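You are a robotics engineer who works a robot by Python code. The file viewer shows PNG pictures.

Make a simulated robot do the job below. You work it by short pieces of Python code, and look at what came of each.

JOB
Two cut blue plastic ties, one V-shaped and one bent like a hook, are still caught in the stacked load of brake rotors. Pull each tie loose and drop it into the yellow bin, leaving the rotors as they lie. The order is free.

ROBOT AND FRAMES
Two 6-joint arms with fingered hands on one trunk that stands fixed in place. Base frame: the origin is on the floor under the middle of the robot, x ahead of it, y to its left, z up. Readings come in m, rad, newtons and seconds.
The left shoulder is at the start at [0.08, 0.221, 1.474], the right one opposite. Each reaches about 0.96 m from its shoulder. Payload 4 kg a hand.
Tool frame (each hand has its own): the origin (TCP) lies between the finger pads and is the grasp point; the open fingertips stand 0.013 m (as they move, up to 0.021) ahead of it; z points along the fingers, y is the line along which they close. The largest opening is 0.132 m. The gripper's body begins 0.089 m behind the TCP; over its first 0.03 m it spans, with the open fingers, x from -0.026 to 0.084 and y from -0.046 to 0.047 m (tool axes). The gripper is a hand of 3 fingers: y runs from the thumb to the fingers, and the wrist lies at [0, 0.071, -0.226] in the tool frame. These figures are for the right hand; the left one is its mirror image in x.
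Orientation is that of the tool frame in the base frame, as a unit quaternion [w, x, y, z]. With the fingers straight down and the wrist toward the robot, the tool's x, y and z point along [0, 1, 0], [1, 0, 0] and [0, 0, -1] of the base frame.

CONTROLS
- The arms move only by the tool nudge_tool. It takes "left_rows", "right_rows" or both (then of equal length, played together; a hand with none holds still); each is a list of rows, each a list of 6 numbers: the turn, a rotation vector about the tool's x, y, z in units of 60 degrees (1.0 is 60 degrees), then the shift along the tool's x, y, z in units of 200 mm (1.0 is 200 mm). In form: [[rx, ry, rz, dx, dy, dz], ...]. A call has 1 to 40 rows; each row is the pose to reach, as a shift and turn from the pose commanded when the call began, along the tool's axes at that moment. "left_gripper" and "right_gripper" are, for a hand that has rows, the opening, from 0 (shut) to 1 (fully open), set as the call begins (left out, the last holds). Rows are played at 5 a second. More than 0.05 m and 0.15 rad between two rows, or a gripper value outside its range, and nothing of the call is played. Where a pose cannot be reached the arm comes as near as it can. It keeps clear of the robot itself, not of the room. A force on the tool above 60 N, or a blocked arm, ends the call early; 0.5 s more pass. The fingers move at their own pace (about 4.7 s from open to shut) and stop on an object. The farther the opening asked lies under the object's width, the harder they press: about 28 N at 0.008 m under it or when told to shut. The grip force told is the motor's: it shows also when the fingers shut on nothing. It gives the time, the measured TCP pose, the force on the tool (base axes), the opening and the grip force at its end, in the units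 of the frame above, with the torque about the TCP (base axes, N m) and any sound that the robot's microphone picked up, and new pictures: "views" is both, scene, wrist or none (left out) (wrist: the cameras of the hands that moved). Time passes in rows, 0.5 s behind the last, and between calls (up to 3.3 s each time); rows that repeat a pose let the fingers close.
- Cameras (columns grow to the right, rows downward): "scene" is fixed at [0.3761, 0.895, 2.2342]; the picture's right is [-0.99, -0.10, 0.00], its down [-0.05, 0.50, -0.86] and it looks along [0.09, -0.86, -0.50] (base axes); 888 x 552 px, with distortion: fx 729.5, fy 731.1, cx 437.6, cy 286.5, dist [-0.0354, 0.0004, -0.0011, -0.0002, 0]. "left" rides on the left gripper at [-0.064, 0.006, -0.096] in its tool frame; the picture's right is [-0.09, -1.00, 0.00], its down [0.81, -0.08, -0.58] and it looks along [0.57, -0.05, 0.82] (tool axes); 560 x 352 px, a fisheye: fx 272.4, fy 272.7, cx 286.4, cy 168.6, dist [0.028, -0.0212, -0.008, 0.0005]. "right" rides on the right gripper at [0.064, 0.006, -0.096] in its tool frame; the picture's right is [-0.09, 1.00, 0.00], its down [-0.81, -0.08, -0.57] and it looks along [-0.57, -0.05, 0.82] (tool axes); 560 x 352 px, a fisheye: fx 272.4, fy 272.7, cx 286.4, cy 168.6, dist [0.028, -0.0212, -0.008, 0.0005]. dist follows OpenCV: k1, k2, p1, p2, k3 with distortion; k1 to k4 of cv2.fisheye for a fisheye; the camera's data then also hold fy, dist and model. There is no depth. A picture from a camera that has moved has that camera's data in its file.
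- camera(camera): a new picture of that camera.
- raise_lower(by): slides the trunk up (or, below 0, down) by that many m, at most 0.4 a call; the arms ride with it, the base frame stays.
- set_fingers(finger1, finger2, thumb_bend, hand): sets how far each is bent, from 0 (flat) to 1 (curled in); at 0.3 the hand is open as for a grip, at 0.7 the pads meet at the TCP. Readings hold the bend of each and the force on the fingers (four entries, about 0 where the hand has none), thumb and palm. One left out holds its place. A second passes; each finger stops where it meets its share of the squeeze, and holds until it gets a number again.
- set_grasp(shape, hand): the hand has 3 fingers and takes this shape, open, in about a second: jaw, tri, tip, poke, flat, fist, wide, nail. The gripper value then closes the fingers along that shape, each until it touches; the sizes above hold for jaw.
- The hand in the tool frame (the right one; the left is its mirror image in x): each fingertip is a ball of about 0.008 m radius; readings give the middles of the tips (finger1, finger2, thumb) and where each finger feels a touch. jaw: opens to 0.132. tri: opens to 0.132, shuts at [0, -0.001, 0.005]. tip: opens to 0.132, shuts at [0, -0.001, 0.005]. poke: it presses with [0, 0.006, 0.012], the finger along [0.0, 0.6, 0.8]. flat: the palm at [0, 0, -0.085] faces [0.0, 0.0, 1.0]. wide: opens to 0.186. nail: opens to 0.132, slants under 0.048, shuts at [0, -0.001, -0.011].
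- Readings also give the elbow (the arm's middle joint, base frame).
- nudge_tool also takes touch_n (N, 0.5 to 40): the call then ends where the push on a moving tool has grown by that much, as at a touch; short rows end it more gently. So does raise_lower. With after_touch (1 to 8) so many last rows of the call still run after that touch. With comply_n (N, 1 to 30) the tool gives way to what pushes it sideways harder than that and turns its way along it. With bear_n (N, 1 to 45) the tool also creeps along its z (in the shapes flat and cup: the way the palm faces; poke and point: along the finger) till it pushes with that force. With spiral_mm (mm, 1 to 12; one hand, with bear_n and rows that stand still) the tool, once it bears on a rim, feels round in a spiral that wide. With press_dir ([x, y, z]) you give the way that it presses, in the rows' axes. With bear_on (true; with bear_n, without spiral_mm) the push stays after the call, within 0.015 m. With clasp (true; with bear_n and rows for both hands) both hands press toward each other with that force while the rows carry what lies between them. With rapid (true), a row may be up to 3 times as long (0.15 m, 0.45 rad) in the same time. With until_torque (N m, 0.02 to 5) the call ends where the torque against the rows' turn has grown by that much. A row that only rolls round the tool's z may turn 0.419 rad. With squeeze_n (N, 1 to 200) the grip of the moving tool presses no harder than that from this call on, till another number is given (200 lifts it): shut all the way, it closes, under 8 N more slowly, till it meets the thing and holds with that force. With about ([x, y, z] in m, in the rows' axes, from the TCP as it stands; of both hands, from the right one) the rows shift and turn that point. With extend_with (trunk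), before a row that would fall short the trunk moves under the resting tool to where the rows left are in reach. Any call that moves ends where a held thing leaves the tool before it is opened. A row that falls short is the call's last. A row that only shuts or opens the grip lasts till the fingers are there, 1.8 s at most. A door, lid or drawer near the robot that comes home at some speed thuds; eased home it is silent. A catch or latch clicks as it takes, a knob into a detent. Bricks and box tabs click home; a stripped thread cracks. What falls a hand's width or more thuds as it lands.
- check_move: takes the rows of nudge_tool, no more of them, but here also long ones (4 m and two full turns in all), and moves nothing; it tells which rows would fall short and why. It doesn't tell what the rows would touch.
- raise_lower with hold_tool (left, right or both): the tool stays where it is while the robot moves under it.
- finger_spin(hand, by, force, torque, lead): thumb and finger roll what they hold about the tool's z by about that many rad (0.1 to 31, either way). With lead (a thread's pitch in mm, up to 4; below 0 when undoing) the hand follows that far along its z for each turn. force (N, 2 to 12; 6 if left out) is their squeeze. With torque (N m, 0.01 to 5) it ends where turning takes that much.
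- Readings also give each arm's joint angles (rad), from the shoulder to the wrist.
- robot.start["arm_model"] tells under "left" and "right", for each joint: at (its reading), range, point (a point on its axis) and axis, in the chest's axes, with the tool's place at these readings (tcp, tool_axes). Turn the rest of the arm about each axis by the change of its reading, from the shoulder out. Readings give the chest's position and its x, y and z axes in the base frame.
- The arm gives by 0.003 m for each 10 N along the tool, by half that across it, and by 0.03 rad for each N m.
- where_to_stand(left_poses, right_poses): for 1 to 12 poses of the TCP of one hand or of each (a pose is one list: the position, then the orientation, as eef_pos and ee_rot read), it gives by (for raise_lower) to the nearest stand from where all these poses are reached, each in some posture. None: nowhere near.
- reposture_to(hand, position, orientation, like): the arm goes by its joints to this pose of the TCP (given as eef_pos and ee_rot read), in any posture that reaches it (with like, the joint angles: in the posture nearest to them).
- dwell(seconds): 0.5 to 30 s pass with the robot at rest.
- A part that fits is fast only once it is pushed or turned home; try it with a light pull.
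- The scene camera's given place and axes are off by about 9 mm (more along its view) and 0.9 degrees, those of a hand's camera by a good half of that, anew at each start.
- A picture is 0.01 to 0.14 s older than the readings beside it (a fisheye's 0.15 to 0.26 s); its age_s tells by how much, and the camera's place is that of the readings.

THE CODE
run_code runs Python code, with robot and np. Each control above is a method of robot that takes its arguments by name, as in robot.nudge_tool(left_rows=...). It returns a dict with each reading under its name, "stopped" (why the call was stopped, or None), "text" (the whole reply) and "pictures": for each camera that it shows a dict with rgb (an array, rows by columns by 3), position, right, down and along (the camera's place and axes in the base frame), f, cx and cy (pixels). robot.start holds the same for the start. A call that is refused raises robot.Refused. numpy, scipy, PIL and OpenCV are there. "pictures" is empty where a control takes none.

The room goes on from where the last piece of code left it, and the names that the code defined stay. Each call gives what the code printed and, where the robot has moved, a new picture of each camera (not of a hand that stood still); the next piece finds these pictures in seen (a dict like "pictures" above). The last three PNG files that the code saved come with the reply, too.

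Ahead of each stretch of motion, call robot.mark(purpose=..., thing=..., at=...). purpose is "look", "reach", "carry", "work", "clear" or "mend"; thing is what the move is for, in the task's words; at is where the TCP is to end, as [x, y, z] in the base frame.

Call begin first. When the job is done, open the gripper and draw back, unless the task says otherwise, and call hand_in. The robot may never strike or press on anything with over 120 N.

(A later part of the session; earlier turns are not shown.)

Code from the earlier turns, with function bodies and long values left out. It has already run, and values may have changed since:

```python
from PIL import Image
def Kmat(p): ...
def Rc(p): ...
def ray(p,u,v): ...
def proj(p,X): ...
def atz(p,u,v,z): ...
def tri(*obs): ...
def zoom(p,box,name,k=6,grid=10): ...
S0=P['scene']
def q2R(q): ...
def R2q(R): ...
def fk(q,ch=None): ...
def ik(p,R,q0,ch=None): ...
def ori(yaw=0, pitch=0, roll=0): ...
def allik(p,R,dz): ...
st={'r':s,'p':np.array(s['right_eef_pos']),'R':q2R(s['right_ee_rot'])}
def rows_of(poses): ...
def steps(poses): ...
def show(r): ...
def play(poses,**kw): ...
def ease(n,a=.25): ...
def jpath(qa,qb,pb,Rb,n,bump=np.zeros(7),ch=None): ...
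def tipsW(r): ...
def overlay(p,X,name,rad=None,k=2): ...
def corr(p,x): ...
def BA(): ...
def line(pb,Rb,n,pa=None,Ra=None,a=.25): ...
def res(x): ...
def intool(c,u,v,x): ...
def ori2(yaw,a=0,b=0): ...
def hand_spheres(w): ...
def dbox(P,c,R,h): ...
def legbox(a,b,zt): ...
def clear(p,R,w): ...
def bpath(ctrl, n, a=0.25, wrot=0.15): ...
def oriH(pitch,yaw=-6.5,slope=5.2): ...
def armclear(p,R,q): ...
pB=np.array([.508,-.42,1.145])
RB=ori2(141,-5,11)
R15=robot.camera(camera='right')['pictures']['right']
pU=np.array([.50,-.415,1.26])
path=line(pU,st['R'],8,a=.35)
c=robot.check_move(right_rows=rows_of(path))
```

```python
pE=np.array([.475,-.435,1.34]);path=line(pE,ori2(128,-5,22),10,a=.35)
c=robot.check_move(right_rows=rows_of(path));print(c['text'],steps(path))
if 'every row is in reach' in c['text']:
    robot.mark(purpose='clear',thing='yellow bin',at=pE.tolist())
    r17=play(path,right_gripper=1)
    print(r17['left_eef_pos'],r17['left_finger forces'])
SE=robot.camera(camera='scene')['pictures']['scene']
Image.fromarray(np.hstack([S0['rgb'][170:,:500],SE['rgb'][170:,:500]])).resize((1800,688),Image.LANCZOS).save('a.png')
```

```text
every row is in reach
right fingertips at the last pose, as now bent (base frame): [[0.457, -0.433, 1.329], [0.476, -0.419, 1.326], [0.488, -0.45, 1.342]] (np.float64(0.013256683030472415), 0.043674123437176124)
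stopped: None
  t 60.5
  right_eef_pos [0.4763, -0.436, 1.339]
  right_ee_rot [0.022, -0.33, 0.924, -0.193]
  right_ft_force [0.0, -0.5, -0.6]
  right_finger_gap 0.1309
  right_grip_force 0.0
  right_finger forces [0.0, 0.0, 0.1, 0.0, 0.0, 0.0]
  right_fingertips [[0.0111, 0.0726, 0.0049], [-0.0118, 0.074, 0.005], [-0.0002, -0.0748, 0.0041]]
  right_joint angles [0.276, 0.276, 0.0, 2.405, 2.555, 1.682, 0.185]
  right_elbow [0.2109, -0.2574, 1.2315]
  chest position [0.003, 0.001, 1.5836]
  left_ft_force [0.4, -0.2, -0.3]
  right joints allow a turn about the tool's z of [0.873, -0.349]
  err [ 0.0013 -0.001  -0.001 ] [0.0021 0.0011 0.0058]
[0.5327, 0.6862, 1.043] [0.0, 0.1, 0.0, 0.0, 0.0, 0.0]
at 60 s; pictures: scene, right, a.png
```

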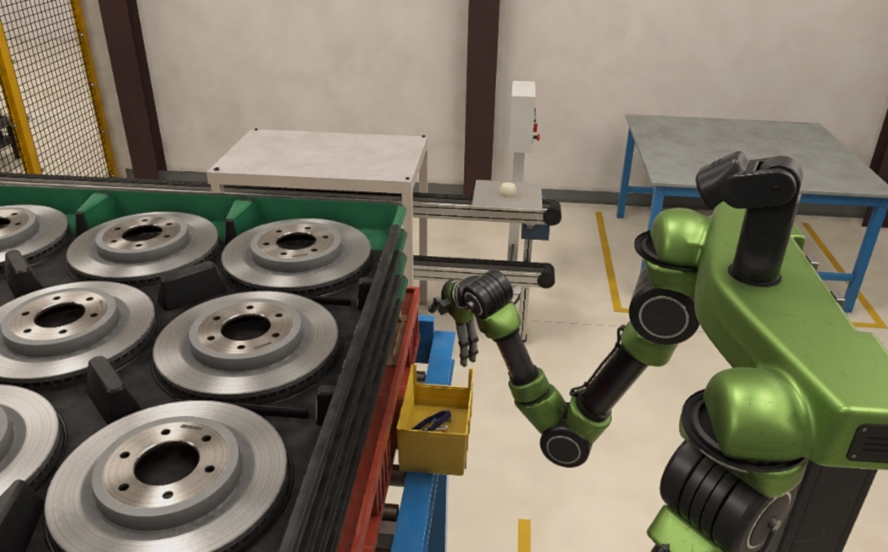

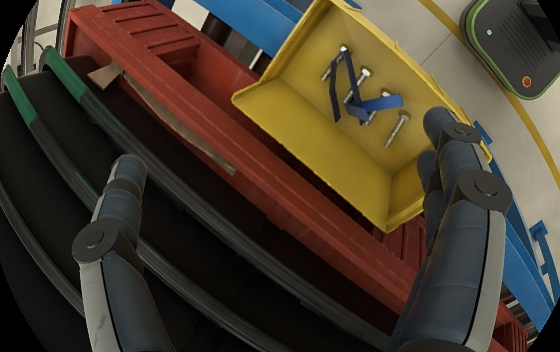

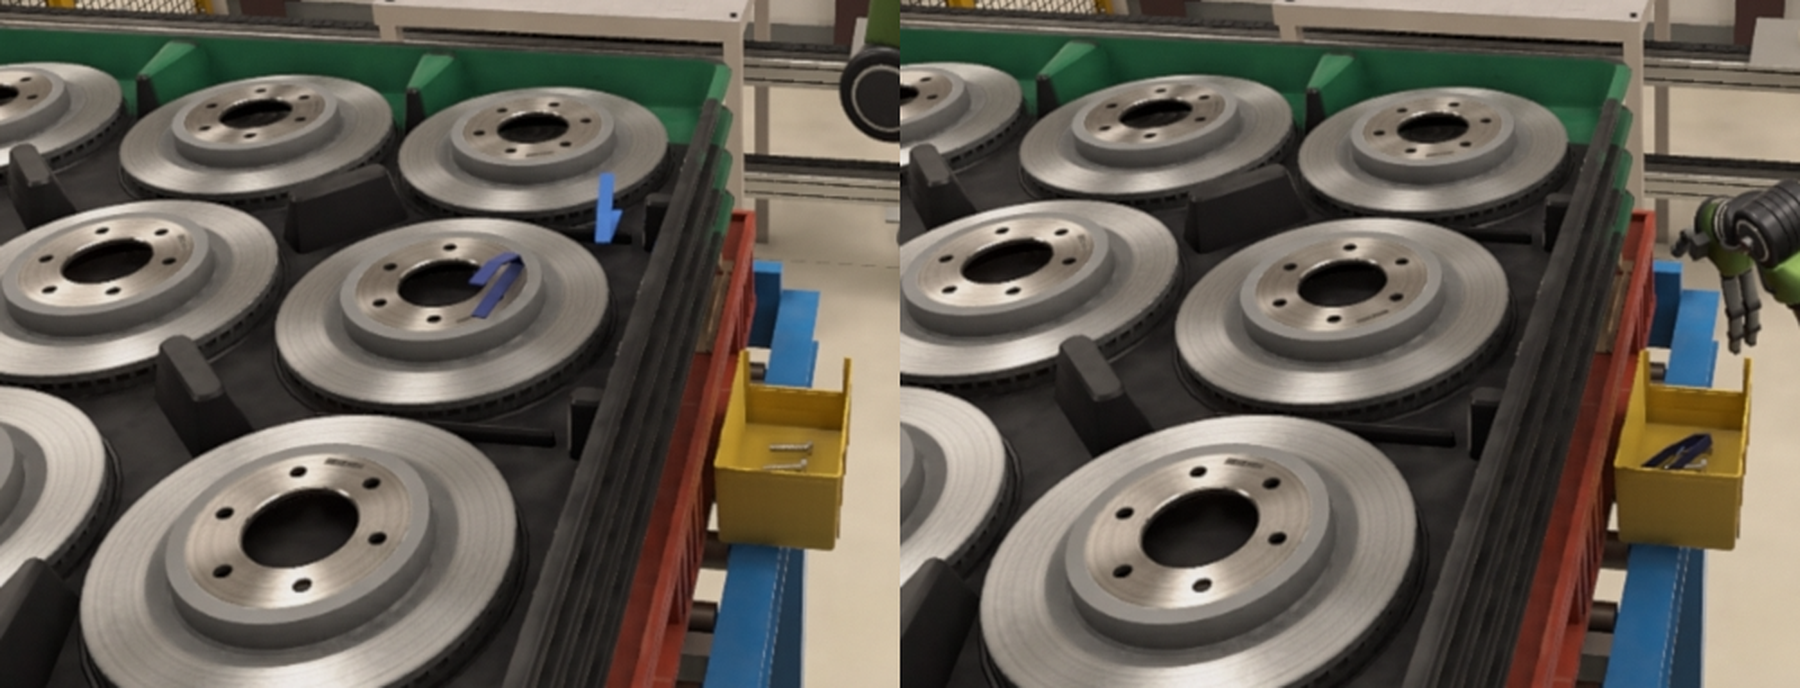

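Request:
hand_in()

```text
Handed in.
```

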